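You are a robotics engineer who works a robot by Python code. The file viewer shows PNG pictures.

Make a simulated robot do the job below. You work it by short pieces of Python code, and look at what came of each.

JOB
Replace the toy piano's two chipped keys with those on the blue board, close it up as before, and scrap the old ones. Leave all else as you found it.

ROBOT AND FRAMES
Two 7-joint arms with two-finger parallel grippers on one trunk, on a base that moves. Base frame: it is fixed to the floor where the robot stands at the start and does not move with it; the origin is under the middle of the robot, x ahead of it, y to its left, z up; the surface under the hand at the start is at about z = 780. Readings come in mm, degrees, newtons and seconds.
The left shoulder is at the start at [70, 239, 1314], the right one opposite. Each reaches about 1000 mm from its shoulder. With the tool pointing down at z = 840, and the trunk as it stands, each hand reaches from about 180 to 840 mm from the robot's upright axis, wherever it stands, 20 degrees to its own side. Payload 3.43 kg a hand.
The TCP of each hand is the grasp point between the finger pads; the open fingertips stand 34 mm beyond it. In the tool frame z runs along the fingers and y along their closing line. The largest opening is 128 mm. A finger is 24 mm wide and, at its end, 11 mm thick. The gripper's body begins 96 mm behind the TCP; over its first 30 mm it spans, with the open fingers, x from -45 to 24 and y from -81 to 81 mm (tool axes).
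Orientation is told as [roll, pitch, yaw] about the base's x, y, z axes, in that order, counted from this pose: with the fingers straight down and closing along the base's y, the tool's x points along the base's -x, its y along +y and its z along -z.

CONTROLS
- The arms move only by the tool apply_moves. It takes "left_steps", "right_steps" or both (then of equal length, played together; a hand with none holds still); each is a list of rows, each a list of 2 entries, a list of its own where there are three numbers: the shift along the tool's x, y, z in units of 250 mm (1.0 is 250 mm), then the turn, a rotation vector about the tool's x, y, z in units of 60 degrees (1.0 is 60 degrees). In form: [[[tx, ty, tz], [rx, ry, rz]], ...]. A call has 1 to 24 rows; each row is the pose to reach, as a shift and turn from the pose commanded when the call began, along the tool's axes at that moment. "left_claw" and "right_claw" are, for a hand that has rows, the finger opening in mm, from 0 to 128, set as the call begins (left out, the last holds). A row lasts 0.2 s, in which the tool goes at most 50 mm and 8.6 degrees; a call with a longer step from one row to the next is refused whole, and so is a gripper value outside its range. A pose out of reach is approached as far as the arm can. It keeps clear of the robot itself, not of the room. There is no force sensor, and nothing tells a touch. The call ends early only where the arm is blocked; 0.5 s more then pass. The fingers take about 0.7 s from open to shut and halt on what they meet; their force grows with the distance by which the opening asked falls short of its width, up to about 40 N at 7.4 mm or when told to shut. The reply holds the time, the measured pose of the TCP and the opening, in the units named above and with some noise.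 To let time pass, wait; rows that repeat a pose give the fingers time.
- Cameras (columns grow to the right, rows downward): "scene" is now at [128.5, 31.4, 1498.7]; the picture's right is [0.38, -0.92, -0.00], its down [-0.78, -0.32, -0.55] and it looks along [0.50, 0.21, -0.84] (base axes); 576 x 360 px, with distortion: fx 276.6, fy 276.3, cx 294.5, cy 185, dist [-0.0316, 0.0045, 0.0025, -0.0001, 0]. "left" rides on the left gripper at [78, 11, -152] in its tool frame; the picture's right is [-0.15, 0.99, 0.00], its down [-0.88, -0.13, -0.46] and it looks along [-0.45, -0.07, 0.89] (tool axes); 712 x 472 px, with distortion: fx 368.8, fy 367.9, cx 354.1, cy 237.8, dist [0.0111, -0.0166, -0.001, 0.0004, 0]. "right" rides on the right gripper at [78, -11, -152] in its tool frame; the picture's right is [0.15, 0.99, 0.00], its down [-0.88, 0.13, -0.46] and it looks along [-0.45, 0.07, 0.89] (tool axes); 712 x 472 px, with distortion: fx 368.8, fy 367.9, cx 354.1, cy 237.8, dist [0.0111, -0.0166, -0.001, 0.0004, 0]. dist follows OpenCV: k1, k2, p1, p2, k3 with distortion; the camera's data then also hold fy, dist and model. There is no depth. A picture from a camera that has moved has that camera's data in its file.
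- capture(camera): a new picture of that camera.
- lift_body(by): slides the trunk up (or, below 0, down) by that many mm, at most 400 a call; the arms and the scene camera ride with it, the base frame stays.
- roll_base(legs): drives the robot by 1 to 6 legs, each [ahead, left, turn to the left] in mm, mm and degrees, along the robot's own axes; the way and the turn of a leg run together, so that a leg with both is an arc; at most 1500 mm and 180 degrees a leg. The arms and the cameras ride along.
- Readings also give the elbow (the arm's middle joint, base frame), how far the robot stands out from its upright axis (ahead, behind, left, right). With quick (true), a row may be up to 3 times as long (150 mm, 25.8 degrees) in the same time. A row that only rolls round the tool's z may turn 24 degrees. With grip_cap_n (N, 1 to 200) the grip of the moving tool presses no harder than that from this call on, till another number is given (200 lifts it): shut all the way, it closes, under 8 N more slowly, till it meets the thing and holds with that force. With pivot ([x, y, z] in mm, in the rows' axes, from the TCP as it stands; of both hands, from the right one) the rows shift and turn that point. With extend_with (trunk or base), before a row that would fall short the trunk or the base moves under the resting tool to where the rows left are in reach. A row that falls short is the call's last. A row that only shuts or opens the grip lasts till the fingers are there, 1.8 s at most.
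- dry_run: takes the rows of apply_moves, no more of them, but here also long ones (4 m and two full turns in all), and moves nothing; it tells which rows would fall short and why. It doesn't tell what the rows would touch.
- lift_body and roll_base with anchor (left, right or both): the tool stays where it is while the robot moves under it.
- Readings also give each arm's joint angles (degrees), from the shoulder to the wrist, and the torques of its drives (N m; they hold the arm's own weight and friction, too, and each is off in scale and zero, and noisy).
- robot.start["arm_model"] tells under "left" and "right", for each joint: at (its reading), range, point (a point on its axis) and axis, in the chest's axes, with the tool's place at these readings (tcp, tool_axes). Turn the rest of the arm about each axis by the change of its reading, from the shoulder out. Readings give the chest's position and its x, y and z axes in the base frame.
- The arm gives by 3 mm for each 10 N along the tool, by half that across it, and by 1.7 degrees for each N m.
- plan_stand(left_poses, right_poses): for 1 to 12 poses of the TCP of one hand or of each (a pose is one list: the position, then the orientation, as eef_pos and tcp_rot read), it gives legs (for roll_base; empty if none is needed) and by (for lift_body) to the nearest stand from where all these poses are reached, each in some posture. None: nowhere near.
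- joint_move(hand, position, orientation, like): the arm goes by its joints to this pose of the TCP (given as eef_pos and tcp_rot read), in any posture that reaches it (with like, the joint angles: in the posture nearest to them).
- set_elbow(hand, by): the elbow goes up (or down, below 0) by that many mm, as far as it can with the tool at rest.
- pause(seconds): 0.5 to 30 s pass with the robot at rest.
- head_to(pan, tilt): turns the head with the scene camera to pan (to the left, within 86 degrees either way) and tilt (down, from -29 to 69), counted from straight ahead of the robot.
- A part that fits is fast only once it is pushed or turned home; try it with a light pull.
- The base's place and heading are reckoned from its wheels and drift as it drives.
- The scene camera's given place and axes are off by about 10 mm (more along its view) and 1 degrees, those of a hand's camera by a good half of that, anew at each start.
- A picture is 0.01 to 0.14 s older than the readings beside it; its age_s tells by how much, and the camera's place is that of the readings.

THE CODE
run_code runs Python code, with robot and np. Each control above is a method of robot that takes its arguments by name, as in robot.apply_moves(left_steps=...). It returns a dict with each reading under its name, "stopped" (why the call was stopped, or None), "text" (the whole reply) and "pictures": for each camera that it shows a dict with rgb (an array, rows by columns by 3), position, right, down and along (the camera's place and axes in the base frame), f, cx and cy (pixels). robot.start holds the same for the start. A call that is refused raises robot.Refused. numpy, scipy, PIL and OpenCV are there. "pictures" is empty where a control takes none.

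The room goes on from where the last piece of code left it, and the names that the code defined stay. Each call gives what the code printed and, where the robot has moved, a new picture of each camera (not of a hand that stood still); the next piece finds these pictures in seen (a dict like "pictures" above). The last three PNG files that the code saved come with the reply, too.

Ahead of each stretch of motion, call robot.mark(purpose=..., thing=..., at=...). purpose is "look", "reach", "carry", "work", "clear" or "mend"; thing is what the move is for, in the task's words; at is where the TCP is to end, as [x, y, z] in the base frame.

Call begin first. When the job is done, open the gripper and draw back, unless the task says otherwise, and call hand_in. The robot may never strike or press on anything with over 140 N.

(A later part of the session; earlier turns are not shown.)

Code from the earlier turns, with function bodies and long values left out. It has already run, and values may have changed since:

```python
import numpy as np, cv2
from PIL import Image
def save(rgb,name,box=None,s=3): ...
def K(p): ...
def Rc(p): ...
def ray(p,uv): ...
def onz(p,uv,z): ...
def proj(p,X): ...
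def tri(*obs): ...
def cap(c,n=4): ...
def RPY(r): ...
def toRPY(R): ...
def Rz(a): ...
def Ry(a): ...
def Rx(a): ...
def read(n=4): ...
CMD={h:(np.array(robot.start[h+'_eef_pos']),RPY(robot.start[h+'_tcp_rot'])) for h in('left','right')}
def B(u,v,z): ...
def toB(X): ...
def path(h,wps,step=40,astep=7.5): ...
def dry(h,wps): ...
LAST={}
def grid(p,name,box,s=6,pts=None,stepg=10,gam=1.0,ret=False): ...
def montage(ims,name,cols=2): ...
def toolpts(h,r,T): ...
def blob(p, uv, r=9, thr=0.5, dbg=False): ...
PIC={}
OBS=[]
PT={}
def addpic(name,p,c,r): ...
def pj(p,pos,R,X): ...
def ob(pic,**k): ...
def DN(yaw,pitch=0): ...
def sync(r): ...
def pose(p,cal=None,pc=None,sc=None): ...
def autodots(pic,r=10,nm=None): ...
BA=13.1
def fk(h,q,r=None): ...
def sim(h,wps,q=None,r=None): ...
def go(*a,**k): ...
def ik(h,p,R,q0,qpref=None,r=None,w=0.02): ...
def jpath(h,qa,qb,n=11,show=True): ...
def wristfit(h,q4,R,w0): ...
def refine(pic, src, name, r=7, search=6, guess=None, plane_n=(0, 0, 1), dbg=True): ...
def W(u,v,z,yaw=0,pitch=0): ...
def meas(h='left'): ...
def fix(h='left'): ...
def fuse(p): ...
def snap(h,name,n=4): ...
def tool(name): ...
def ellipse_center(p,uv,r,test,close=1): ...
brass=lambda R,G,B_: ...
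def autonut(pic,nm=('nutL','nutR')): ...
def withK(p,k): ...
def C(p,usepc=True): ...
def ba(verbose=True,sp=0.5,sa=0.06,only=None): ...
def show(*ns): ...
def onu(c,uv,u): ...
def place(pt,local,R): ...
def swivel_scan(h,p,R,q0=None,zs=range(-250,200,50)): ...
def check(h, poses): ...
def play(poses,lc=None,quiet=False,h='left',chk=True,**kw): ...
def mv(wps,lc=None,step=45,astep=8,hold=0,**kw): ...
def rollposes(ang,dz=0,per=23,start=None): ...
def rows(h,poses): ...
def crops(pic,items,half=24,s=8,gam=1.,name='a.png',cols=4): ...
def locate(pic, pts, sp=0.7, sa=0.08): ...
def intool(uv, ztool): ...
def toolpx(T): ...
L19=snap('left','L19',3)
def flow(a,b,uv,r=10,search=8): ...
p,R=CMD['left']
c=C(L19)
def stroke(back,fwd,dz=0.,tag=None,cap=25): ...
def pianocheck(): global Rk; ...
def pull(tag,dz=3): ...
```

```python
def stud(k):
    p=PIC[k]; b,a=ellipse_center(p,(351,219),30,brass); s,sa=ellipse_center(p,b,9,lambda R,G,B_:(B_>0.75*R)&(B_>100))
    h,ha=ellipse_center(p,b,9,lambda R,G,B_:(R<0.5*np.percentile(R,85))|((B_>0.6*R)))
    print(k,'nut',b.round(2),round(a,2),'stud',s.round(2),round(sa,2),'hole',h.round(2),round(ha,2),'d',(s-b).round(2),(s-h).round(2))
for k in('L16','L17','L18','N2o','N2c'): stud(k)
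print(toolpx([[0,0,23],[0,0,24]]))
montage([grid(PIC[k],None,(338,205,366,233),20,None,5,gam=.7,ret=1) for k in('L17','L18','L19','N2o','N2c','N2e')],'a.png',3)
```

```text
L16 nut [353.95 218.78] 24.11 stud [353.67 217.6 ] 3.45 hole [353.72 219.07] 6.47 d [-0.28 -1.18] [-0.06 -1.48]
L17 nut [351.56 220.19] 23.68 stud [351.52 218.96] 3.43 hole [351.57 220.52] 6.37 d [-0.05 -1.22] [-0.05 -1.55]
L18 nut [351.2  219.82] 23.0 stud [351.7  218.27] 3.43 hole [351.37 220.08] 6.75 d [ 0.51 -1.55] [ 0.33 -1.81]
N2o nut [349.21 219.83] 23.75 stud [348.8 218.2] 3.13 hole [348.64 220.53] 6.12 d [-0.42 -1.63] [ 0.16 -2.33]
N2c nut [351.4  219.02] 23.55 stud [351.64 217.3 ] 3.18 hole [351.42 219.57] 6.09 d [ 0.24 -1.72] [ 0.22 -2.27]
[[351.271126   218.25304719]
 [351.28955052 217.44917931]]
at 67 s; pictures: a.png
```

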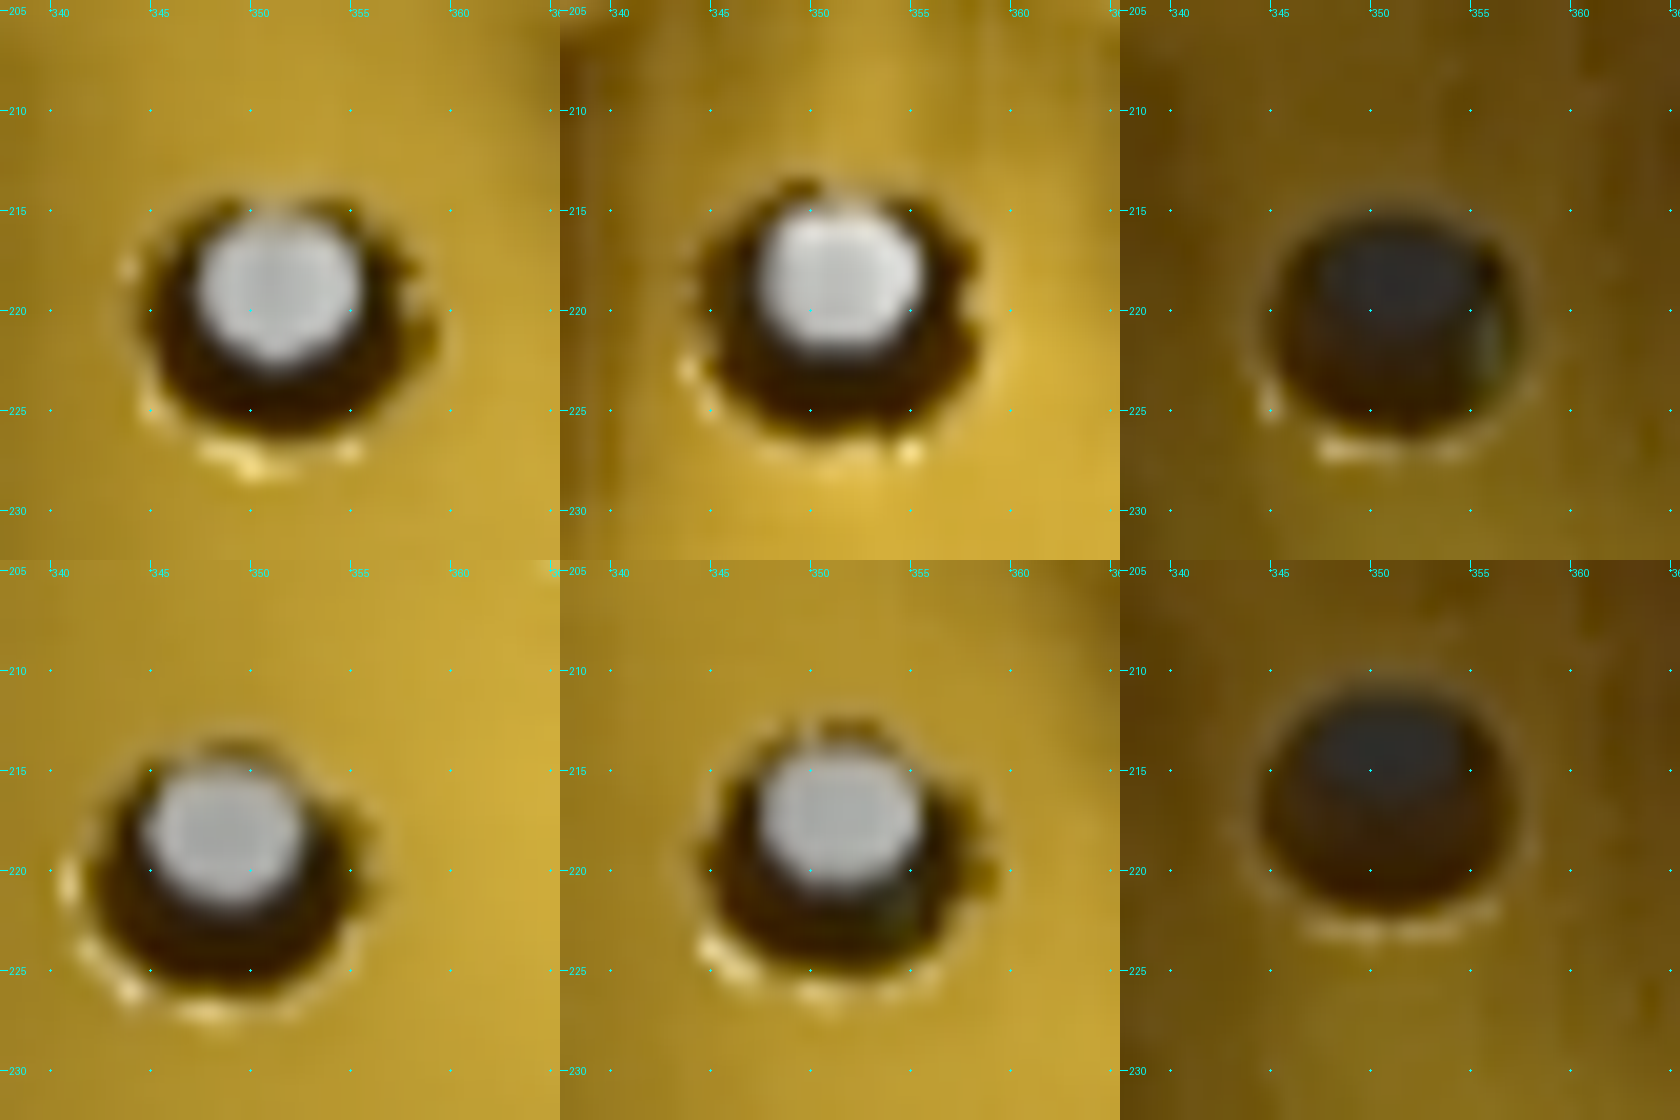

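```python
stroke(328,-328,dz=-2.5,tag='N3')
pull('N3p')
for k in('N3o','N3c'): stud(k)
montage([grid(PIC[k],None,(320,180,385,250),7,toolpx([0,0,23.4]),10,gam=.6,ret=1) for k in('N3o','N3c','N3e','N3p')],'a.png',4)
```

```text
t 76.2 B [602.  -50.2 913.5] rpy [-0.2, -0.4, -97.0] err [-2.5 -1.4 -0.8] [-0.4  0.2 -0.1] gap 24.5 q [83.7, 23.2, -107.3, 99.3, -99.2, 71.2, 161.3] elb [ 578.  272. 1263.] tq [28.44, 1.42, 9.84, 2.97, -0.45, 1.28, 0.63]
t 76.7 B [602.  -50.1 913.6] rpy [-0.2, -0.4, -96.9] err [-2.4 -1.3 -3.7] [-0.4  0.2 -0. ] gap 24.5 q [83.7, 23.3, -107.3, 99.5, -99.2, 71.2, 161.5] elb [ 577.  269. 1263.] tq [31.61, 1.95, 10.68, 2.96, -0.43, 1.9, 0.75]
lidBL (array([0.375, 0.75 ]), 0.99) if free [-2.6 -0.5]
red (array([-0.375, -0.5  ]), 0.99) if free [ 1.2 -2.2]
lidFL (array([ 0.  , -0.25]), 0.95) if free [ 1.4 -2.3]
dtq [ 3.2  0.5  0.8 -0.   0.   0.6  0.1]
N3o nut [348.33 220.62] 23.77 stud [348.22 218.51] 2.94 hole [348.02 221.22] 6.14 d [-0.11 -2.1 ] [ 0.2  -2.71]
N3c nut [351.2  219.97] 23.49 stud [351.7  217.69] 2.91 hole [351.5  220.34] 6.12 d [ 0.5  -2.28] [ 0.2  -2.65]
at 77 s; pictures: scene, a.png
```

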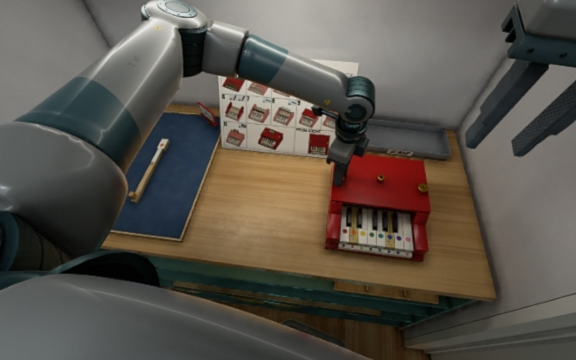

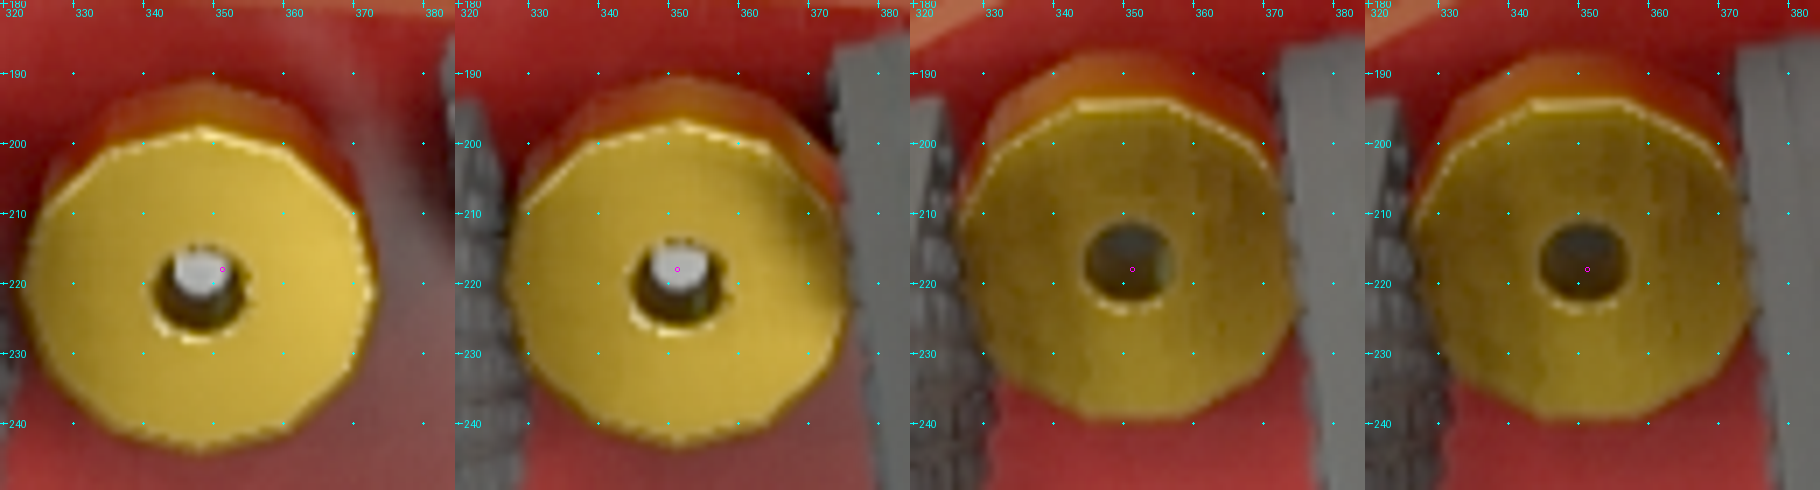

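```python
def pull(tag,dz=3):
    snap('left','pa',3); q0=np.array(LAST['left_joint torques']); z0=LAST['left_eef_pos'][2]
    p,R=CMD['left']; mv([(p+[0,0,dz],R)],hold=1,quiet=True); snap('left',tag,3)
    c=C('pa'); A=[];b=[]
    for n in('lidBL','red','lidFL','lidBR','knob','yel','lidFR'):
        uv=proj(c,PT[n])
        if 20<uv[0]<690 and 20<uv[1]<320:
            f,m=flow('pa',tag,uv); ex=proj(c,PT[n]-[0,0,1])-uv; rot=proj(c,p+Rz(-1)@(PT[n]-p))-uv
            if m>.9 and np.abs(f).max()>0: A+=[[ex[0],rot[0]],[ex[1],rot[1]]]; b+=list(f)
    rise=np.linalg.lstsq(np.array(A),np.array(b),rcond=None)[0][0] if len(b)>=2 else 0
    dq=(np.array(LAST['left_joint torques'])-q0).round(1); print('rise by picture',round(rise,1),'by reading',round(LAST['left_eef_pos'][2]-z0,1),'dtq',dq)
    return rise>1.0 or LAST['left_eef_pos'][2]-z0>1.5 or dq[0]<1.2
p,R=CMD['left']; 
NS=3
def stroke(back,fwd,d=(0,0,0),tag=None,cap=25):
    p,R=CMD['left']
    play([(p+B(*d),R)],lc=36,quiet=True)
    play(rollposes(back),quiet=True)
    if tag: snap('left',tag+'o',3)
    play([CMD['left']],lc=0,grip_cap_n=cap,quiet=True)
    play(rollposes(fwd))
    if tag: snap('left',tag+'e',3)
tags=[]
for i in range(2):
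    NS+=1; tag='N%d'%NS; stroke(328,-328,d=(-1.2 if i==0 else 0,0,-2.2),tag=tag); stud(tag+'o'); tags+=[tag+'o',tag+'p']
    if pull(tag+'p'): print('FREE?'); break
montage([grid(PIC[k],None,(320,180,385,250),7,toolpx([0,0,23.4]),10,gam=.6,ret=1) for k in tags],'a.png',4)
```

```text
t 85.8 B [603.2 -50.  914.6] rpy [-0.1, -0.4, -96.8] err [-0.1 -1.2 -0.5] [-0.4  0.1  0.1] gap 24.3 q [83.8, 23.5, -106.9, 99.9, -99.5, 71.7, 161.8] elb [ 578.  276. 1260.] tq [28.48, -0.24, 10.08, 3.7, 0.03, 1.41, 0.68]
N4o nut [350.88 219.86] 23.84 stud [350.88 217.42] 2.51 hole [350.78 220.3 ] 6.3 d [-0.   -2.44] [ 0.1  -2.88]
rise by picture 0.1 by reading 0.0 dtq [2.5 0.8 0.8 1.3 0.4 0.1 0. ]
t 95.3 B [603.  -49.4 915.5] rpy [-0.1, -0.2, -96.7] err [-0.2 -0.5 -0.4] [-0.2  0.1  0.2] gap 24.0 q [83.9, 23.3, -107.5, 99.8, -99.5, 71.2, 162.1] elb [ 576.  273. 1265.] tq [28.85, 0.78, 9.94, 3.95, -0.06, 1.32, 0.7]
N5o nut [351.86 219.81] 23.89 stud [351.63 217.14] 2.22 hole [351.69 220.2 ] 6.32 d [-0.23 -2.67] [-0.05 -3.06]
rise by picture 1.1 by reading 0.9 dtq [-0.2 -0.9 -0.   0.3  0.5 -0.   0. ]
FREE?
at 96 s; pictures: scene, a.png
```

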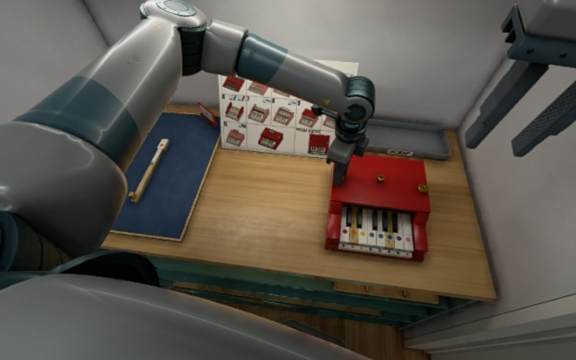

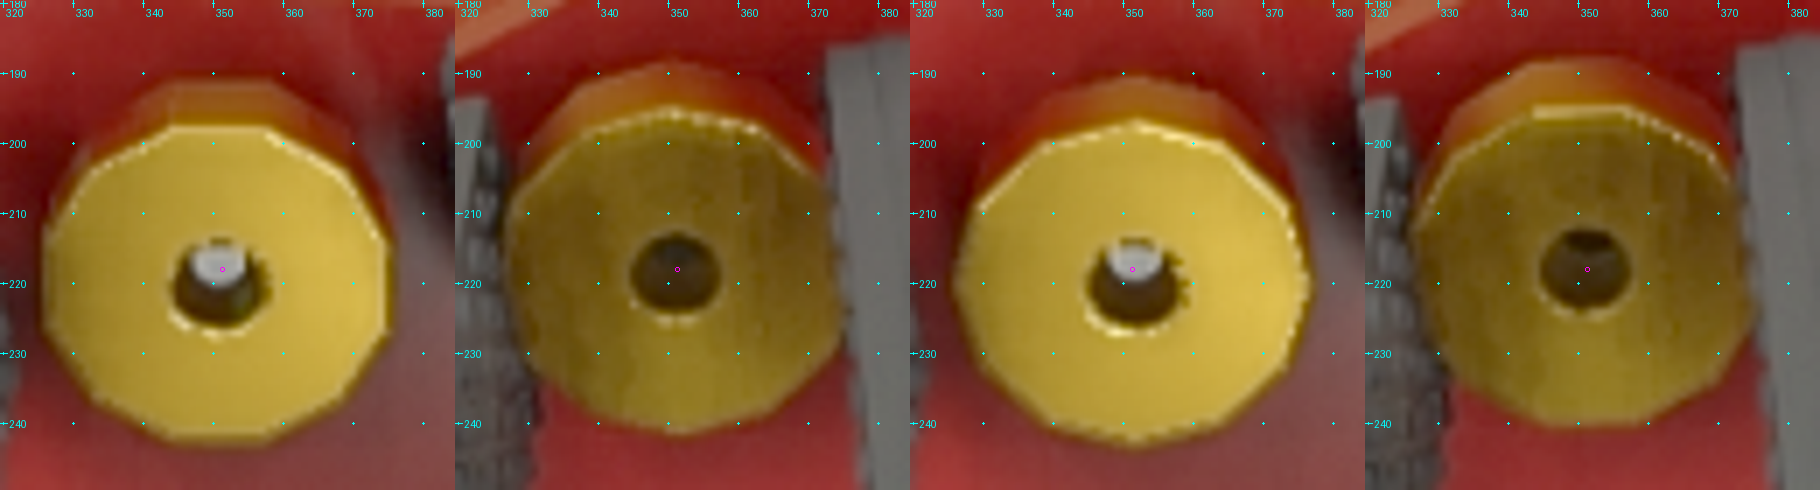

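```python
robot.mark(purpose='carry',thing='left thumb nut to the bench beside the piano',at=list(B(640,28,818)))
free=pull('N5q',4)
if free:
    p,R=CMD['left']; mv([(p+[0,0,28],R)],step=14)
    L21=snap('left','L21',4); S7=snap('scene','S7',6); R8=snap('right','R8',4)
    montage([grid(L21,None,(300,150,400,250),8,proj(C(L21),PT['nutL']),10,gam=.6,ret=1),grid(S7,None,(320,155,370,205),16,proj(C(S7),PT['nutL']),10,gam=.8,ret=1),grid(R8,None,(415,185,465,235),16,proj(C(R8),PT['nutL']),10,gam=.8,ret=1)],'a.png',2)
```

```text
rise by picture 3.8 by reading 4.0 dtq [ 0.8  0.6  0.7 -0.3 -0.4 -0.1 -0.1]
t 97.3 B [603.3 -50.  950.3] rpy [0.1, 0.0, -97.0] err [ 0.  -1.2 -0.6] [-0.  -0.1 -0.1] gap 24.0 q [86.7, 23.9, -105.9, 101.8, -97.0, 73.8, 162.2] elb [ 579.  278. 1286.] tq [28.96, -3.23, 11.36, 4.09, 0.34, 0.15, 0.59]
at 97 s; pictures: scene, left, a.png
```

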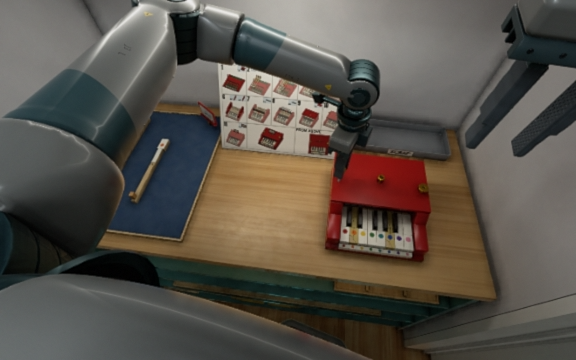

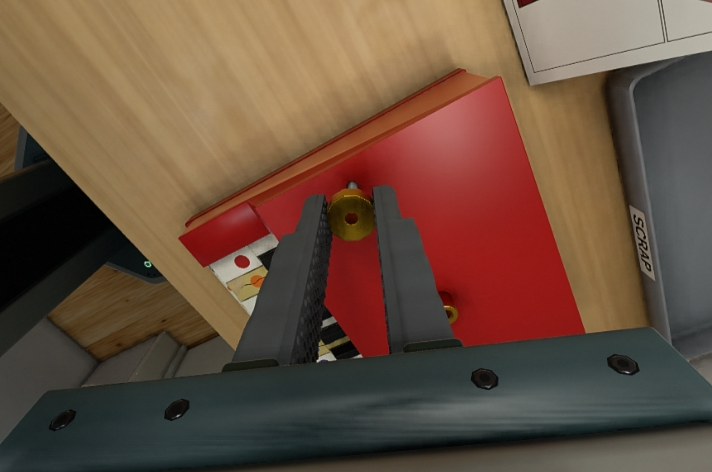

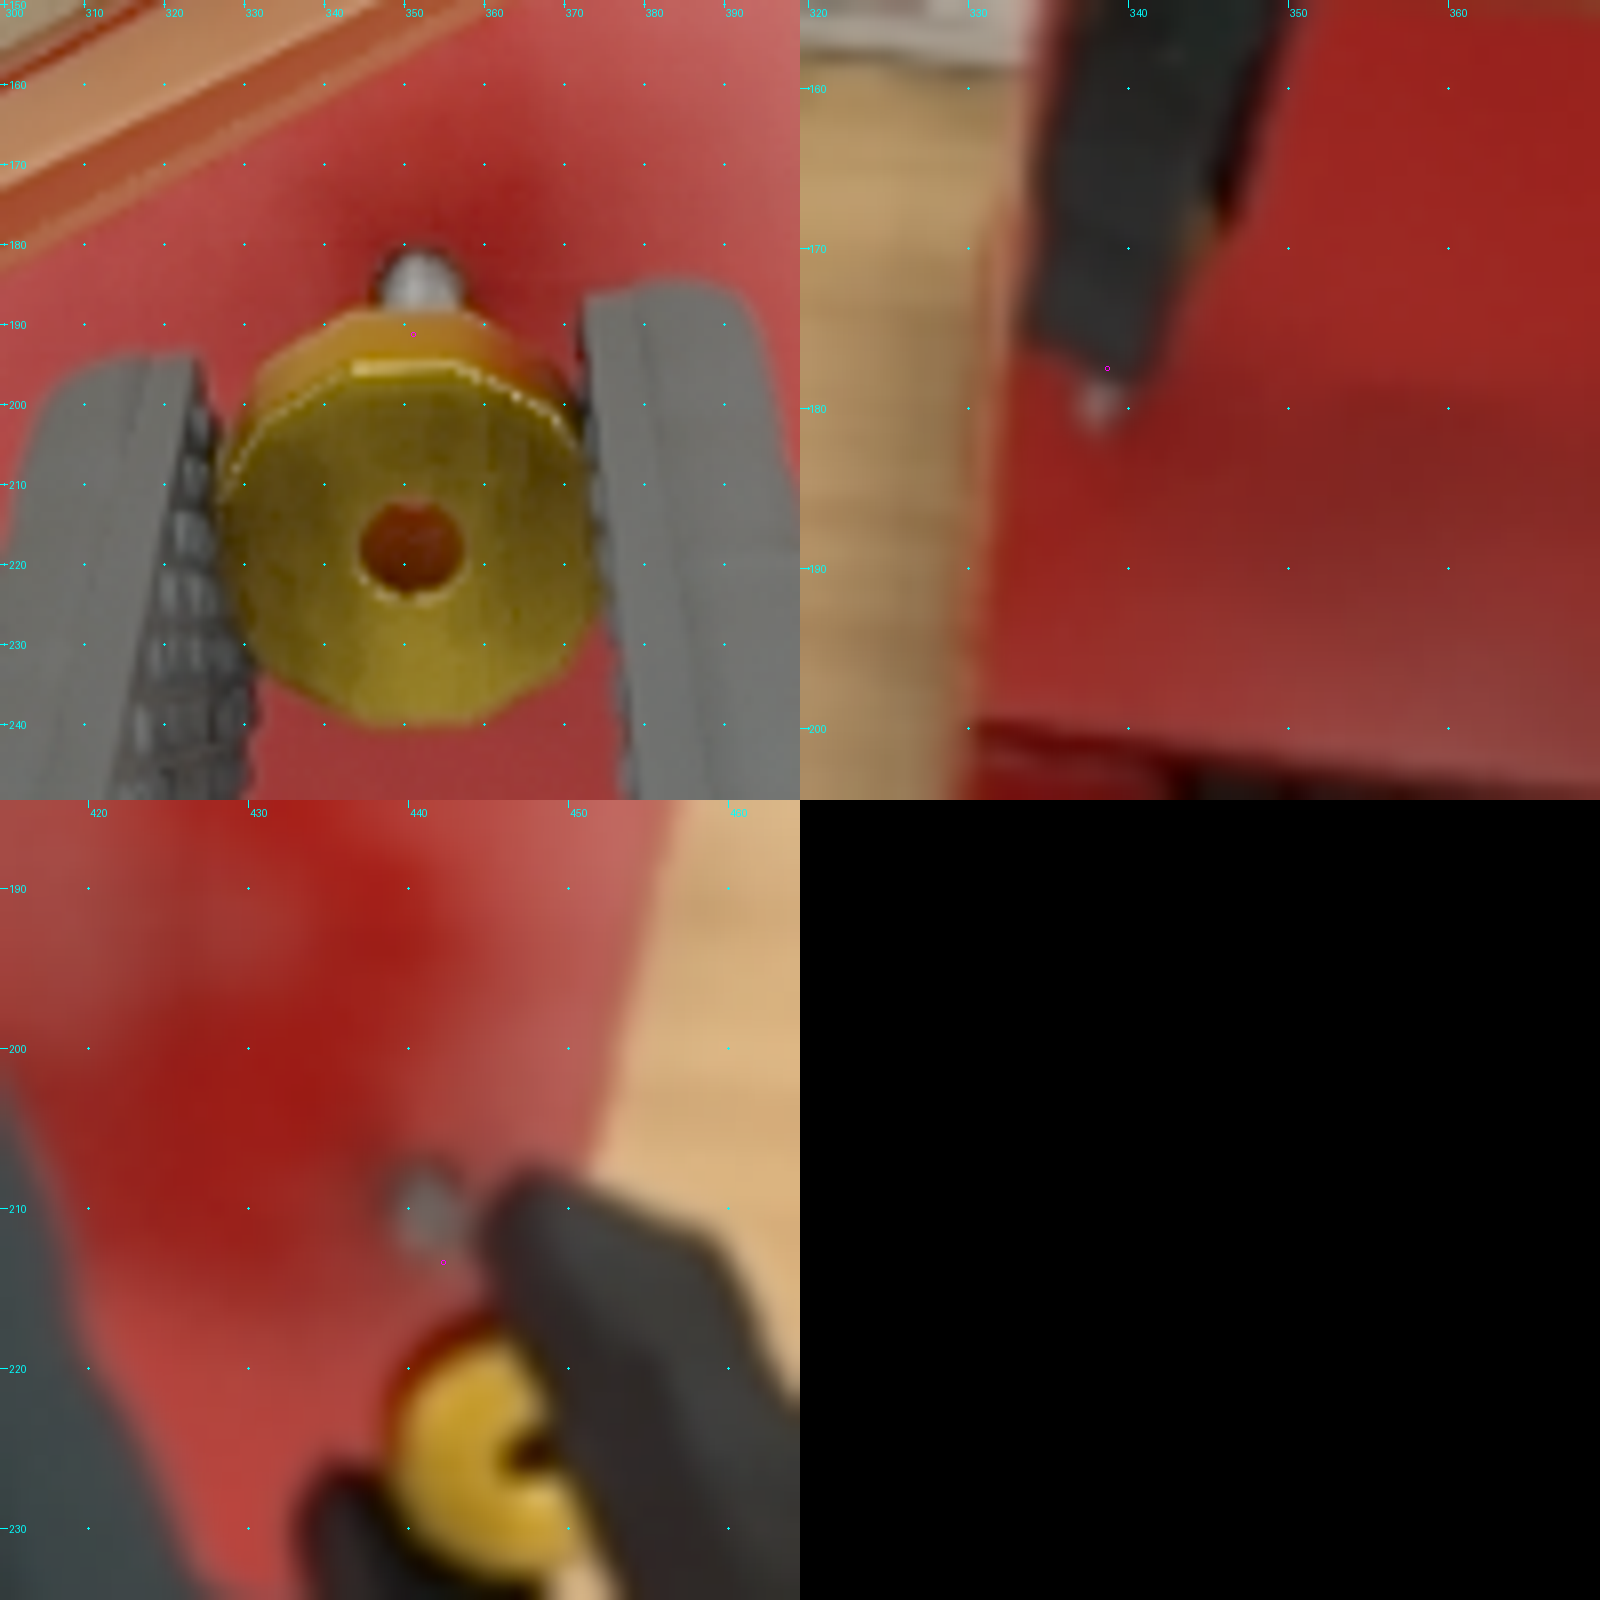

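```python
def ortho(c,u0,u1,v0,v1,z,res=1.):
    us=np.arange(u1,u0,-res);vs=np.arange(v1,v0,-res); V,U=np.meshgrid(vs,us)
    Z=z(U,V) if callable(z) else np.full(U.shape,float(z))
    X=np.stack([U,V,Z],-1).reshape(-1,3)@Rz(BA).T; uv=pj(c,c['position'],Rc(c),X).reshape(*U.shape,2).astype(np.float32)
    return cv2.remap(c['rgb'],uv[...,0],uv[...,1],cv2.INTER_CUBIC)
def hp(im):
    g=im.astype(np.float32).mean(2); g=cv2.GaussianBlur(g,(0,0),1.2)-cv2.GaussianBlur(g,(0,0),7); return (g-g.mean())/g.std()
for a,b,reg in[('L14','L15',(470,700,40,100)),('L14','L0',(450,700,40,200)),('L14','R5',(450,700,40,200)),('L21','L14',(500,700,30,90)),('L21','L0',(500,700,30,90))]:
    zs=np.arange(770,795,1.); sc=[(hp(ortho(C(a),*reg,z))*hp(ortho(C(b),*reg,z))).mean() for z in zs]; print(a,b,zs[np.argmax(sc)],round(max(sc),2))
```

```text
L14 L15 776.0 0.02
L14 L0 779.0 0.09
L14 R5 778.0 0.21
L21 L14 770.0 0.01
L21 L0 783.0 0.11
at 97 s; pictures: none, as the robot has not moved
```

```python
rows_=[]
for k,v0,v1 in[('L14',40,160),('L15',0,80),('L21',20,60),('R5',40,160),('R0',0,100),('R2',-200,-100),('L0',-150,-50),('S3',100,200)]:
    c=C(k); im=ortho(c,345,395,v0,v1,780,.25).astype(np.float32); pr=im[...,0].mean(1); g=-np.gradient(cv2.GaussianBlur(pr[:,None],(0,0),2)[:,0]); i=np.argmax(np.abs(g)); u=395-i*.25
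    o=toB(c['position']); print(k,u,round(g[i],1),o.round()); rows_.append((u,(o[0]-u)/(o[2]-780),(v0+v1)/2))
A=np.array([[1,-s,v] for u,s,v in rows_[:-1]]); b=np.array([u for u,s,v in rows_[:-1]]); x=np.linalg.lstsq(A,b,rcond=None)[0]; print('edge u, dz, slope',x,(A@x-b).round(1))
montage([Image.fromarray(ortho(C(k),345,395,v0,v1,780,.25)) for k,v0,v1 in[('L14',40,160),('L15',0,80),('L21',20,60),('R5',40,160),('R0',0,100),('R2',-200,-100),('L0',-150,-50),('S3',100,200)]],'a.png',4)
```

```text
L14 365.75 8.0 [ 681.  -20. 1115.]
L15 365.5 8.7 [ 596.   33. 1115.]
L21 364.75 16.8 [ 643.   20. 1100.]
R5 361.75 5.8 [ 327. -198. 1423.]
R0 363.25 10.5 [ 398. -222. 1251.]
R2 365.5 8.3 [ 542.  -79. 1175.]
L0 365.0 9.8 [ 515.  182. 1287.]
S3 363.5 4.2 [ 159.    6. 1503.]
edge u, dz, slope [ 3.63075575e+02 -3.24035438e+00 -7.48630082e-03] [-0.4 -0.5  0.8  0.4 -0.3  0.2 -0.2]
at 97 s; pictures: a.png
```

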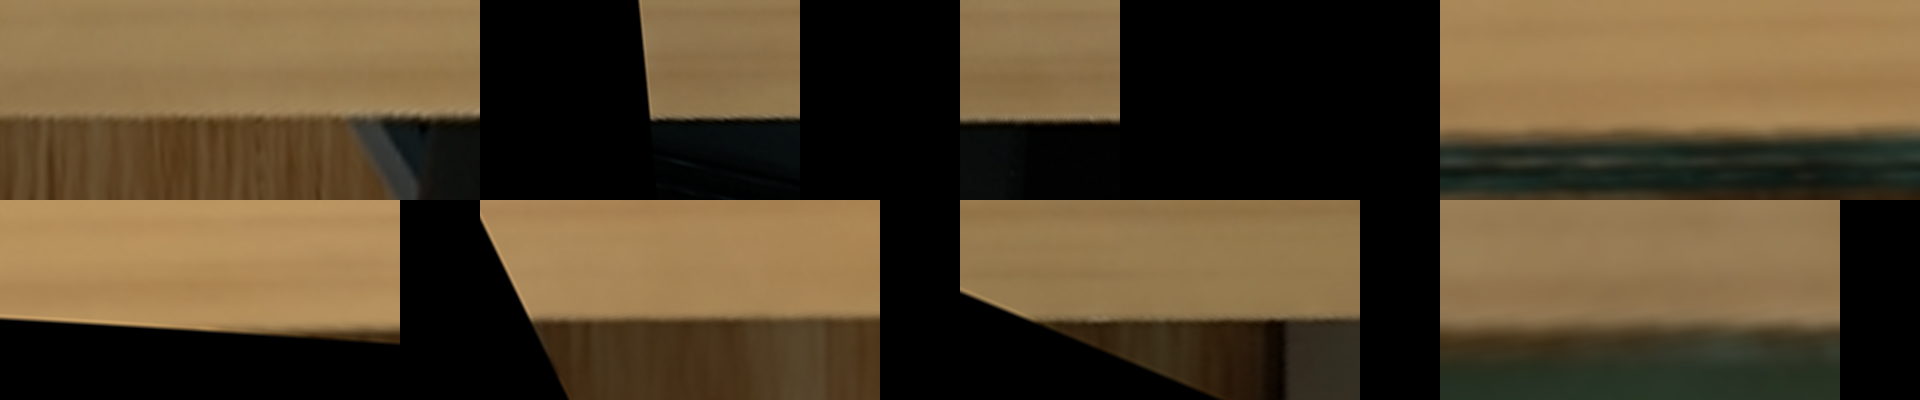

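```python
fix()
mv([W(630,20,935,-135),W(650,35,860,-165),W(650,35,822,-180)])
fix(); q0=np.array(LAST['left_joint torques'])
mv([W(650,35,815.5,-180)],step=4)
print(np.array(LAST['left_joint torques'])-q0)
L22=snap('left','L22',3)
grid(L22,'a.png',(300,160,400,260),8,None,10,gam=.7)
```

```text
t 99.8 B [650.7  36.6 821.8] rpy [-0.2, -0.2, -167.0] err [ 0.7  1.6 -0.2] [ 0.1  0.2 -0.1] gap 24.0 q [79.3, 29.0, -114.7, 90.6, -101.0, 60.8, 79.5] elb [ 563.  314. 1231.] tq [28.13, -2.61, 9.46, 4.79, 0.14, -0.07, 0.63]
t 100.8 B [648.9  33.7 816.3] rpy [0.2, 0.1, -167.0] err [-1.1 -1.3  0.8] [-0.2 -0.1 -0.1] gap 24.0 q [78.7, 28.9, -114.8, 90.7, -102.1, 60.1, 80.3] elb [ 561.  316. 1229.] tq [28.32, -1.15, 10.16, 4.75, 0.26, -0.02, 0.69]
[ 0.19  1.46  0.7  -0.04  0.12  0.05  0.06]
at 101 s; pictures: scene, left, a.png
```

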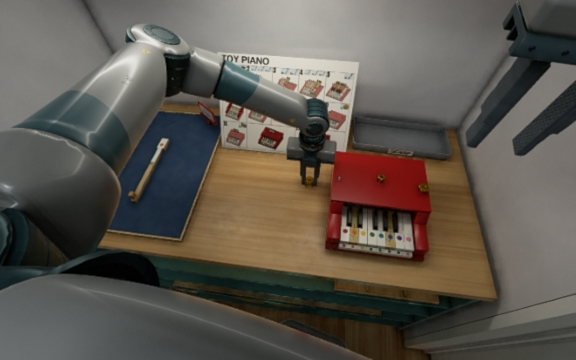

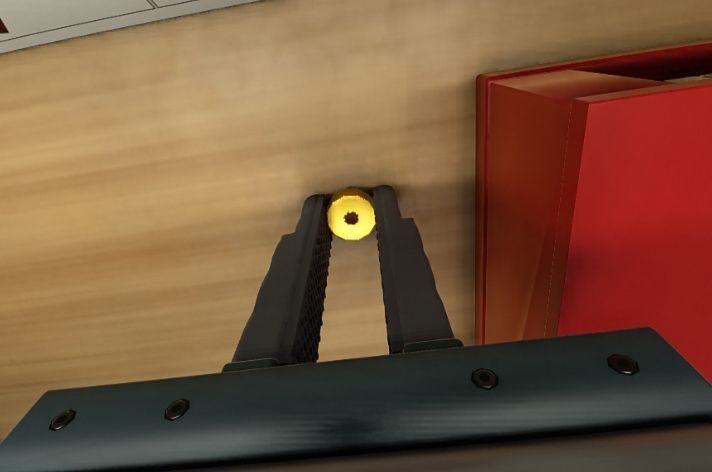

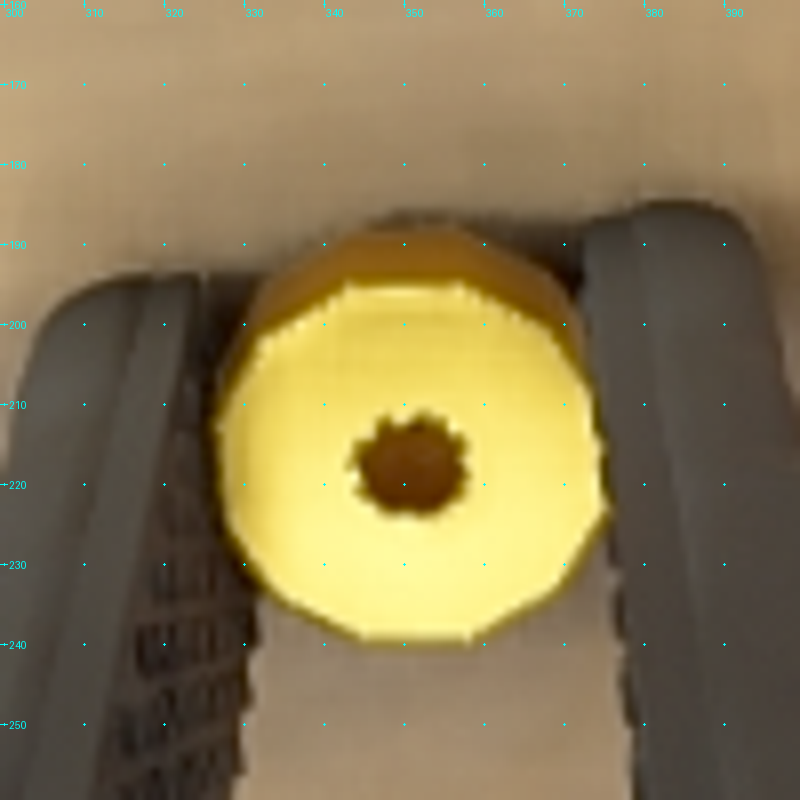

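```python
q0=np.array(LAST['left_joint torques'])
mv([W(650,35,813.5,-180)]); print(np.array(LAST['left_joint torques'])-q0)
robot.mark(purpose='clear',thing='left thumb nut on the bench',at=list(B(650,35,880)))
mv([CMD['left']],lc=42)
L23=snap('left','L23',3); NUT_L=meas()
b,a=ellipse_center(L23,(351,217),30,lambda R,G,B_:(G>170)&(R>200)); print(b,a)
nr=toB(PT['nutR'])
robot.mark(purpose='reach',thing="the lid's right thumb nut",at=list(B(nr[0],nr[1],911)))
w=[W(650,35,900,-195),W(640,-10,955,-205),W(nr[0],nr[1],955,-270)]
sim('left',w)
grid(L23,'a.png',(300,160,400,260),8,None,10,gam=.7)
```

```text
t 101.4 B [648.6  34.  813.4] rpy [0.2, 0.1, -166.9] err [-1.4 -1.  -0.1] [-0.2 -0.1 -0. ] gap 24.0 q [78.6, 28.8, -114.7, 90.5, -102.1, 60.0, 80.2] elb [ 565.  314. 1224.] tq [25.71, -2.23, 8.95, 3.96, 0.19, -0.24, 0.57]
[-2.61 -1.08 -1.21 -0.79 -0.07 -0.22 -0.12]
t 102.1 B [650.5  33.7 814.5] rpy [0.1, 0.1, -166.9] err [ 0.5 -1.3  1. ] [-0.1 -0.1 -0. ] gap 42.1 q [78.5, 28.7, -114.7, 90.3, -102.0, 60.1, 80.1] elb [ 564.  315. 1226.] tq [27.08, -1.94, 9.12, 4.02, 0.4, 0.25, 0.57]
[350.50617411 218.29877299] 23.040427788628772
left elbow v extreme 330.0 worst swivel 351.0 miss 0.0 dist 684.0 q end [  86.   -7. -106.   65.  -86.   74.   -5.]
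at 102 s; pictures: scene, left, a.png
```

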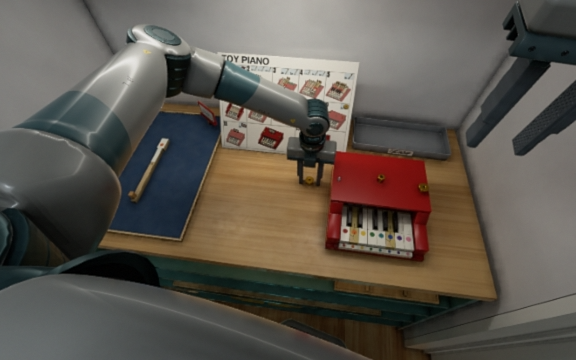

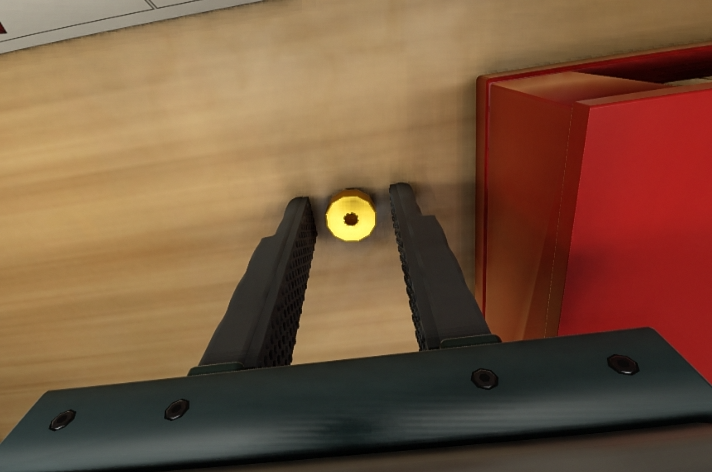

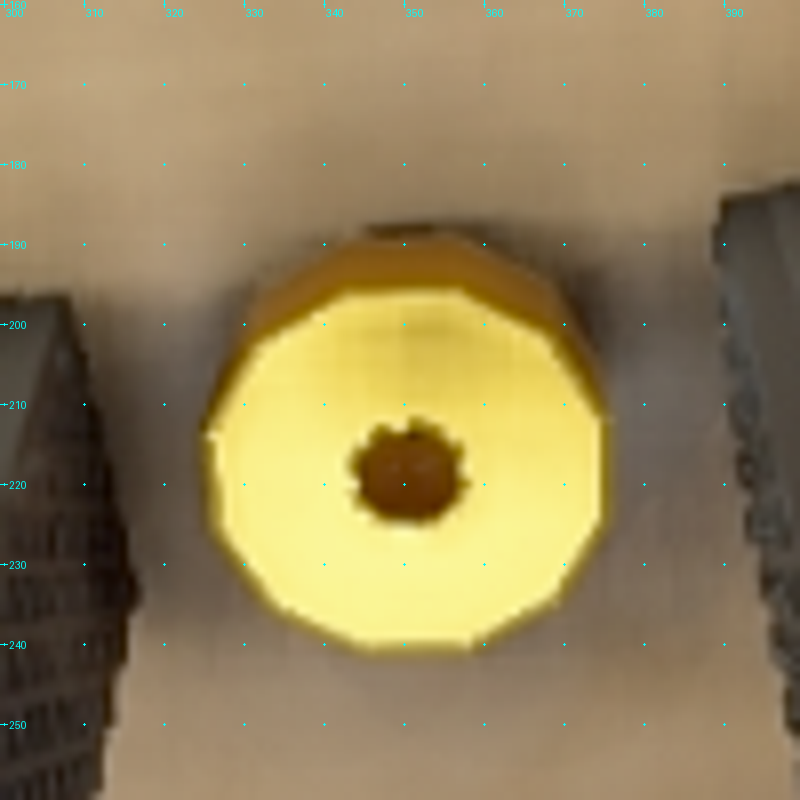

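```python
fix(); mv(w)
j7=LAST['left_joint angles'][6]; ang=j7+166
play(rollposes(ang))
L24=snap('left','L24',4)
crops('L24',['nutR','knob','lidFR','lidBR'],half=28,s=8)
autodots('L24',11,['teal','pur','pink'])
```

```text
t 105.5 B [ 601.6 -271.7  956.1] rpy [0.3, -0.4, 103.3] err [-1.3  2.6  1.1] [0.3 0.4 0.2] gap 42.2 q [86.9, -6.9, -106.2, 66.1, -86.2, 74.5, -3.8] elb [ 543.   49. 1280.] tq [29.64, -3.92, 9.94, 3.35, 0.24, -0.06, 0.69]
t 108.3 B [ 601.3 -273.2  954.6] rpy [0.2, 0.0, -58.8] err [-1.5  1.1 -0.4] [ 0.1 -0.2  0.3] gap 42.2 q [85.4, -6.4, -103.7, 66.8, -89.3, 76.1, -165.3] elb [ 543.   55. 1271.] tq [30.81, -3.08, 10.45, 3.97, 0.33, 0.22, 0.68]
pur [-1.6 -1.3]; pink [-1.8 -1.6];
at 108 s; pictures: scene, left, a.png
```

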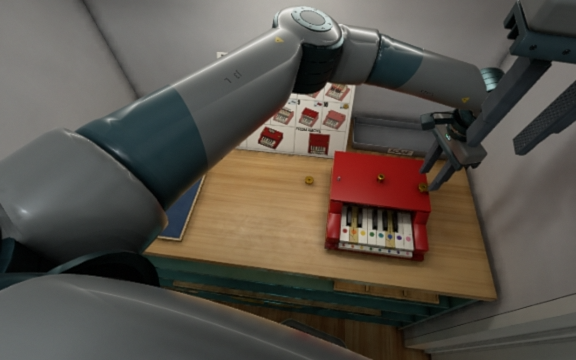

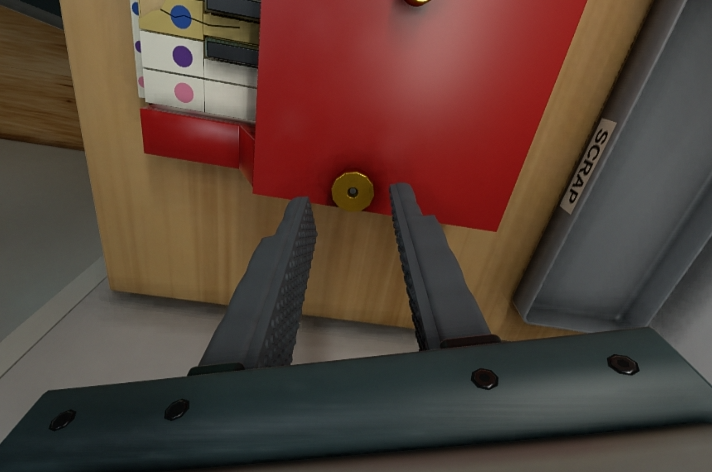

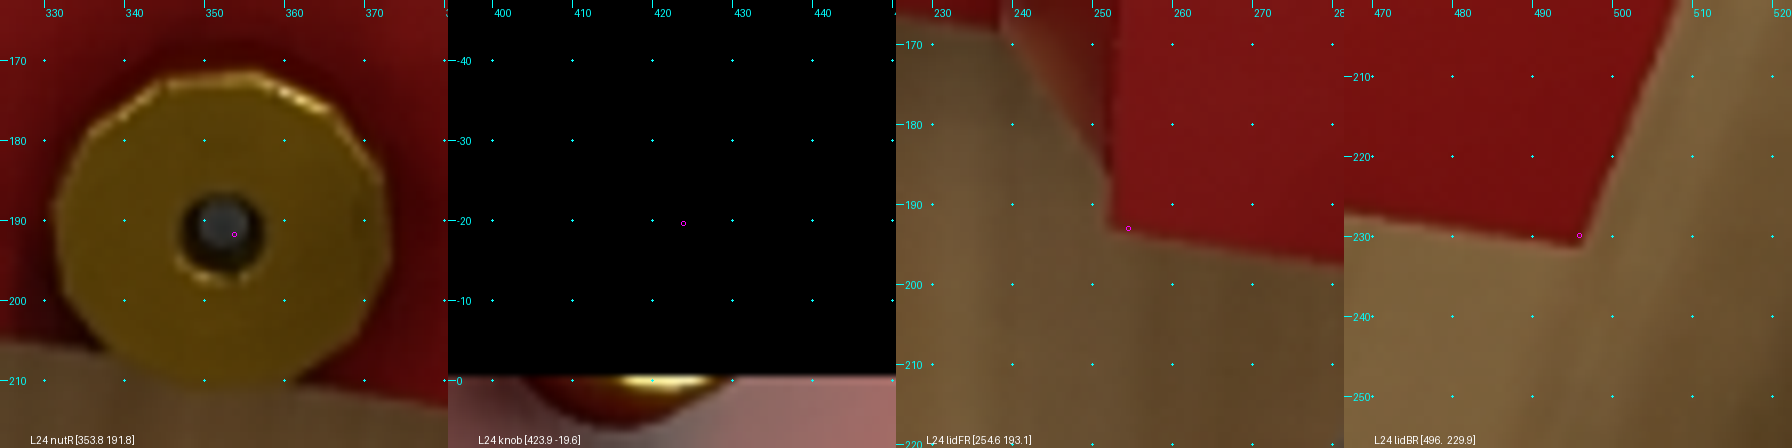

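```python
ob('L24',nutR=(352.2,191.3),lidFR=(252,193.2),lidBR=(496.3,231.5))
sd=ba(False,only=['L24']); show('nutR')
nr=toB(PT['nutR']); CMD['left']=tool('L24'); yaw=toRPY(CMD['left'][1])[2]-BA
mv([W(nr[0],nr[1],930,yaw),W(nr[0],nr[1],912,yaw)],step=20,lc=36)
L25=snap('left','L25',3); b,a=ellipse_center(L25,(352,219),29,lambda R,G,B_:(G>0.55*R)&(B_<0.4*G)); d=intool(b,23.9); print(b,a,d)
grid(L25,'a.png',(300,170,400,260),8,[b,toolpx([0,0,23.9])],10,gam=.7)
```

```text
L24 rms 0.32 pc [ 0.    0.   -0.07  0.6  -0.13 -0.86] []
nutR [ 602.6 -274.2  888.6] [0.3 0.3 0.6]
t 109.4 B [ 603.1 -274.5  911.5] rpy [0.1, 0.1, -58.8] err [ 0.4 -0.4 -0.5] [ 0.1 -0.  -0.1] gap 36.7 q [81.7, -7.7, -105.4, 63.0, -91.2, 73.6, -167.0] elb [ 535.   44. 1244.] tq [29.61, -3.66, 9.49, 3.8, 0.2, 0.04, 0.67]
[349.65572861 217.96037961] 24.518524866107228 [-0.15133964 -0.8428094  23.9       ]
at 109 s; pictures: scene, left, a.png
```

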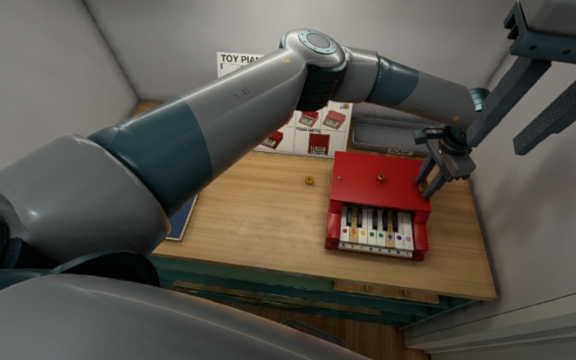

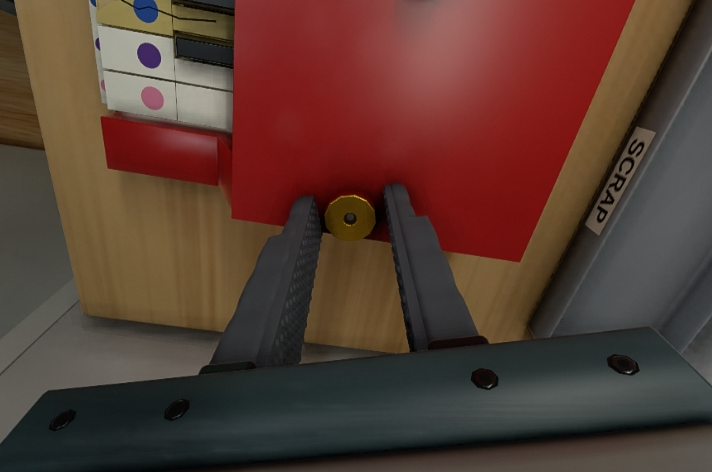

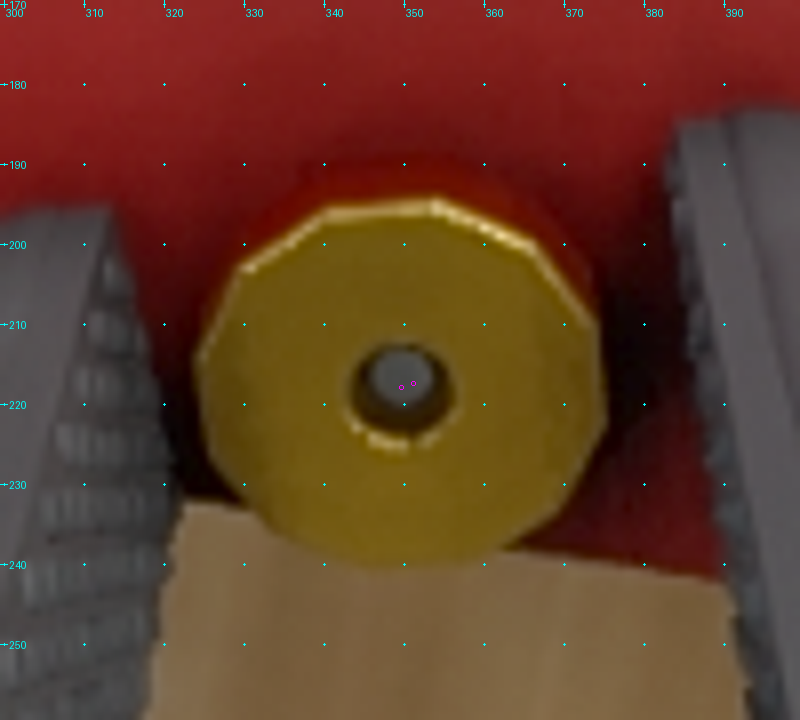

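```python
robot.mark(purpose='work',thing='unscrew the right thumb nut',at=list(CMD['left'][0]))
p,R=CMD['left']; play([(p+R@np.array([0,-.5,0]),R)],lc=0,grip_cap_n=25,quiet=True)
play(rollposes(-328)); snap('left','M1e',3)
stroke(328,-328,d=(0,0,1.0),tag='M2')
pianocheck()
montage([grid(PIC[k],None,(320,180,385,250),7,toolpx([0,0,23.4]),10,gam=.6,ret=1) for k in ('M1e','M2o','M2e')],'a.png',4)
```

```text
t 114.4 B [ 601.8 -274.1  912.7] rpy [0.0, -0.2, -91.1] err [-0.3  0.2  0.7] [-0.2  0.  -0.4] gap 24.5 q [81.7, -7.3, -105.4, 63.8, -91.3, 73.1, 161.2] elb [ 536.   48. 1247.] tq [30.14, -4.28, 10.26, 4.15, 0.66, 0.73, 0.69]
t 124.0 B [ 602.9 -274.2  912.8] rpy [-0.1, 0.1, -90.9] err [ 0.8  0.1 -0.2] [ 0.1  0.1 -0.2] gap 25.3 q [81.2, -7.4, -104.6, 63.3, -92.0, 74.1, 161.0] elb [ 539.   46. 1243.] tq [31.27, -5.85, 10.39, 3.78, 0.55, -0.3, 0.65]
red [ 0.6 -0.2]; yel [ 0.5 -0.2]; grn [ 0.5 -0.2]; teal [ 0.5 -0.2]; pur [ 0.5 -0.2]; pink [ 0.4 -0.2];
at 124 s; pictures: scene, left, a.png
```

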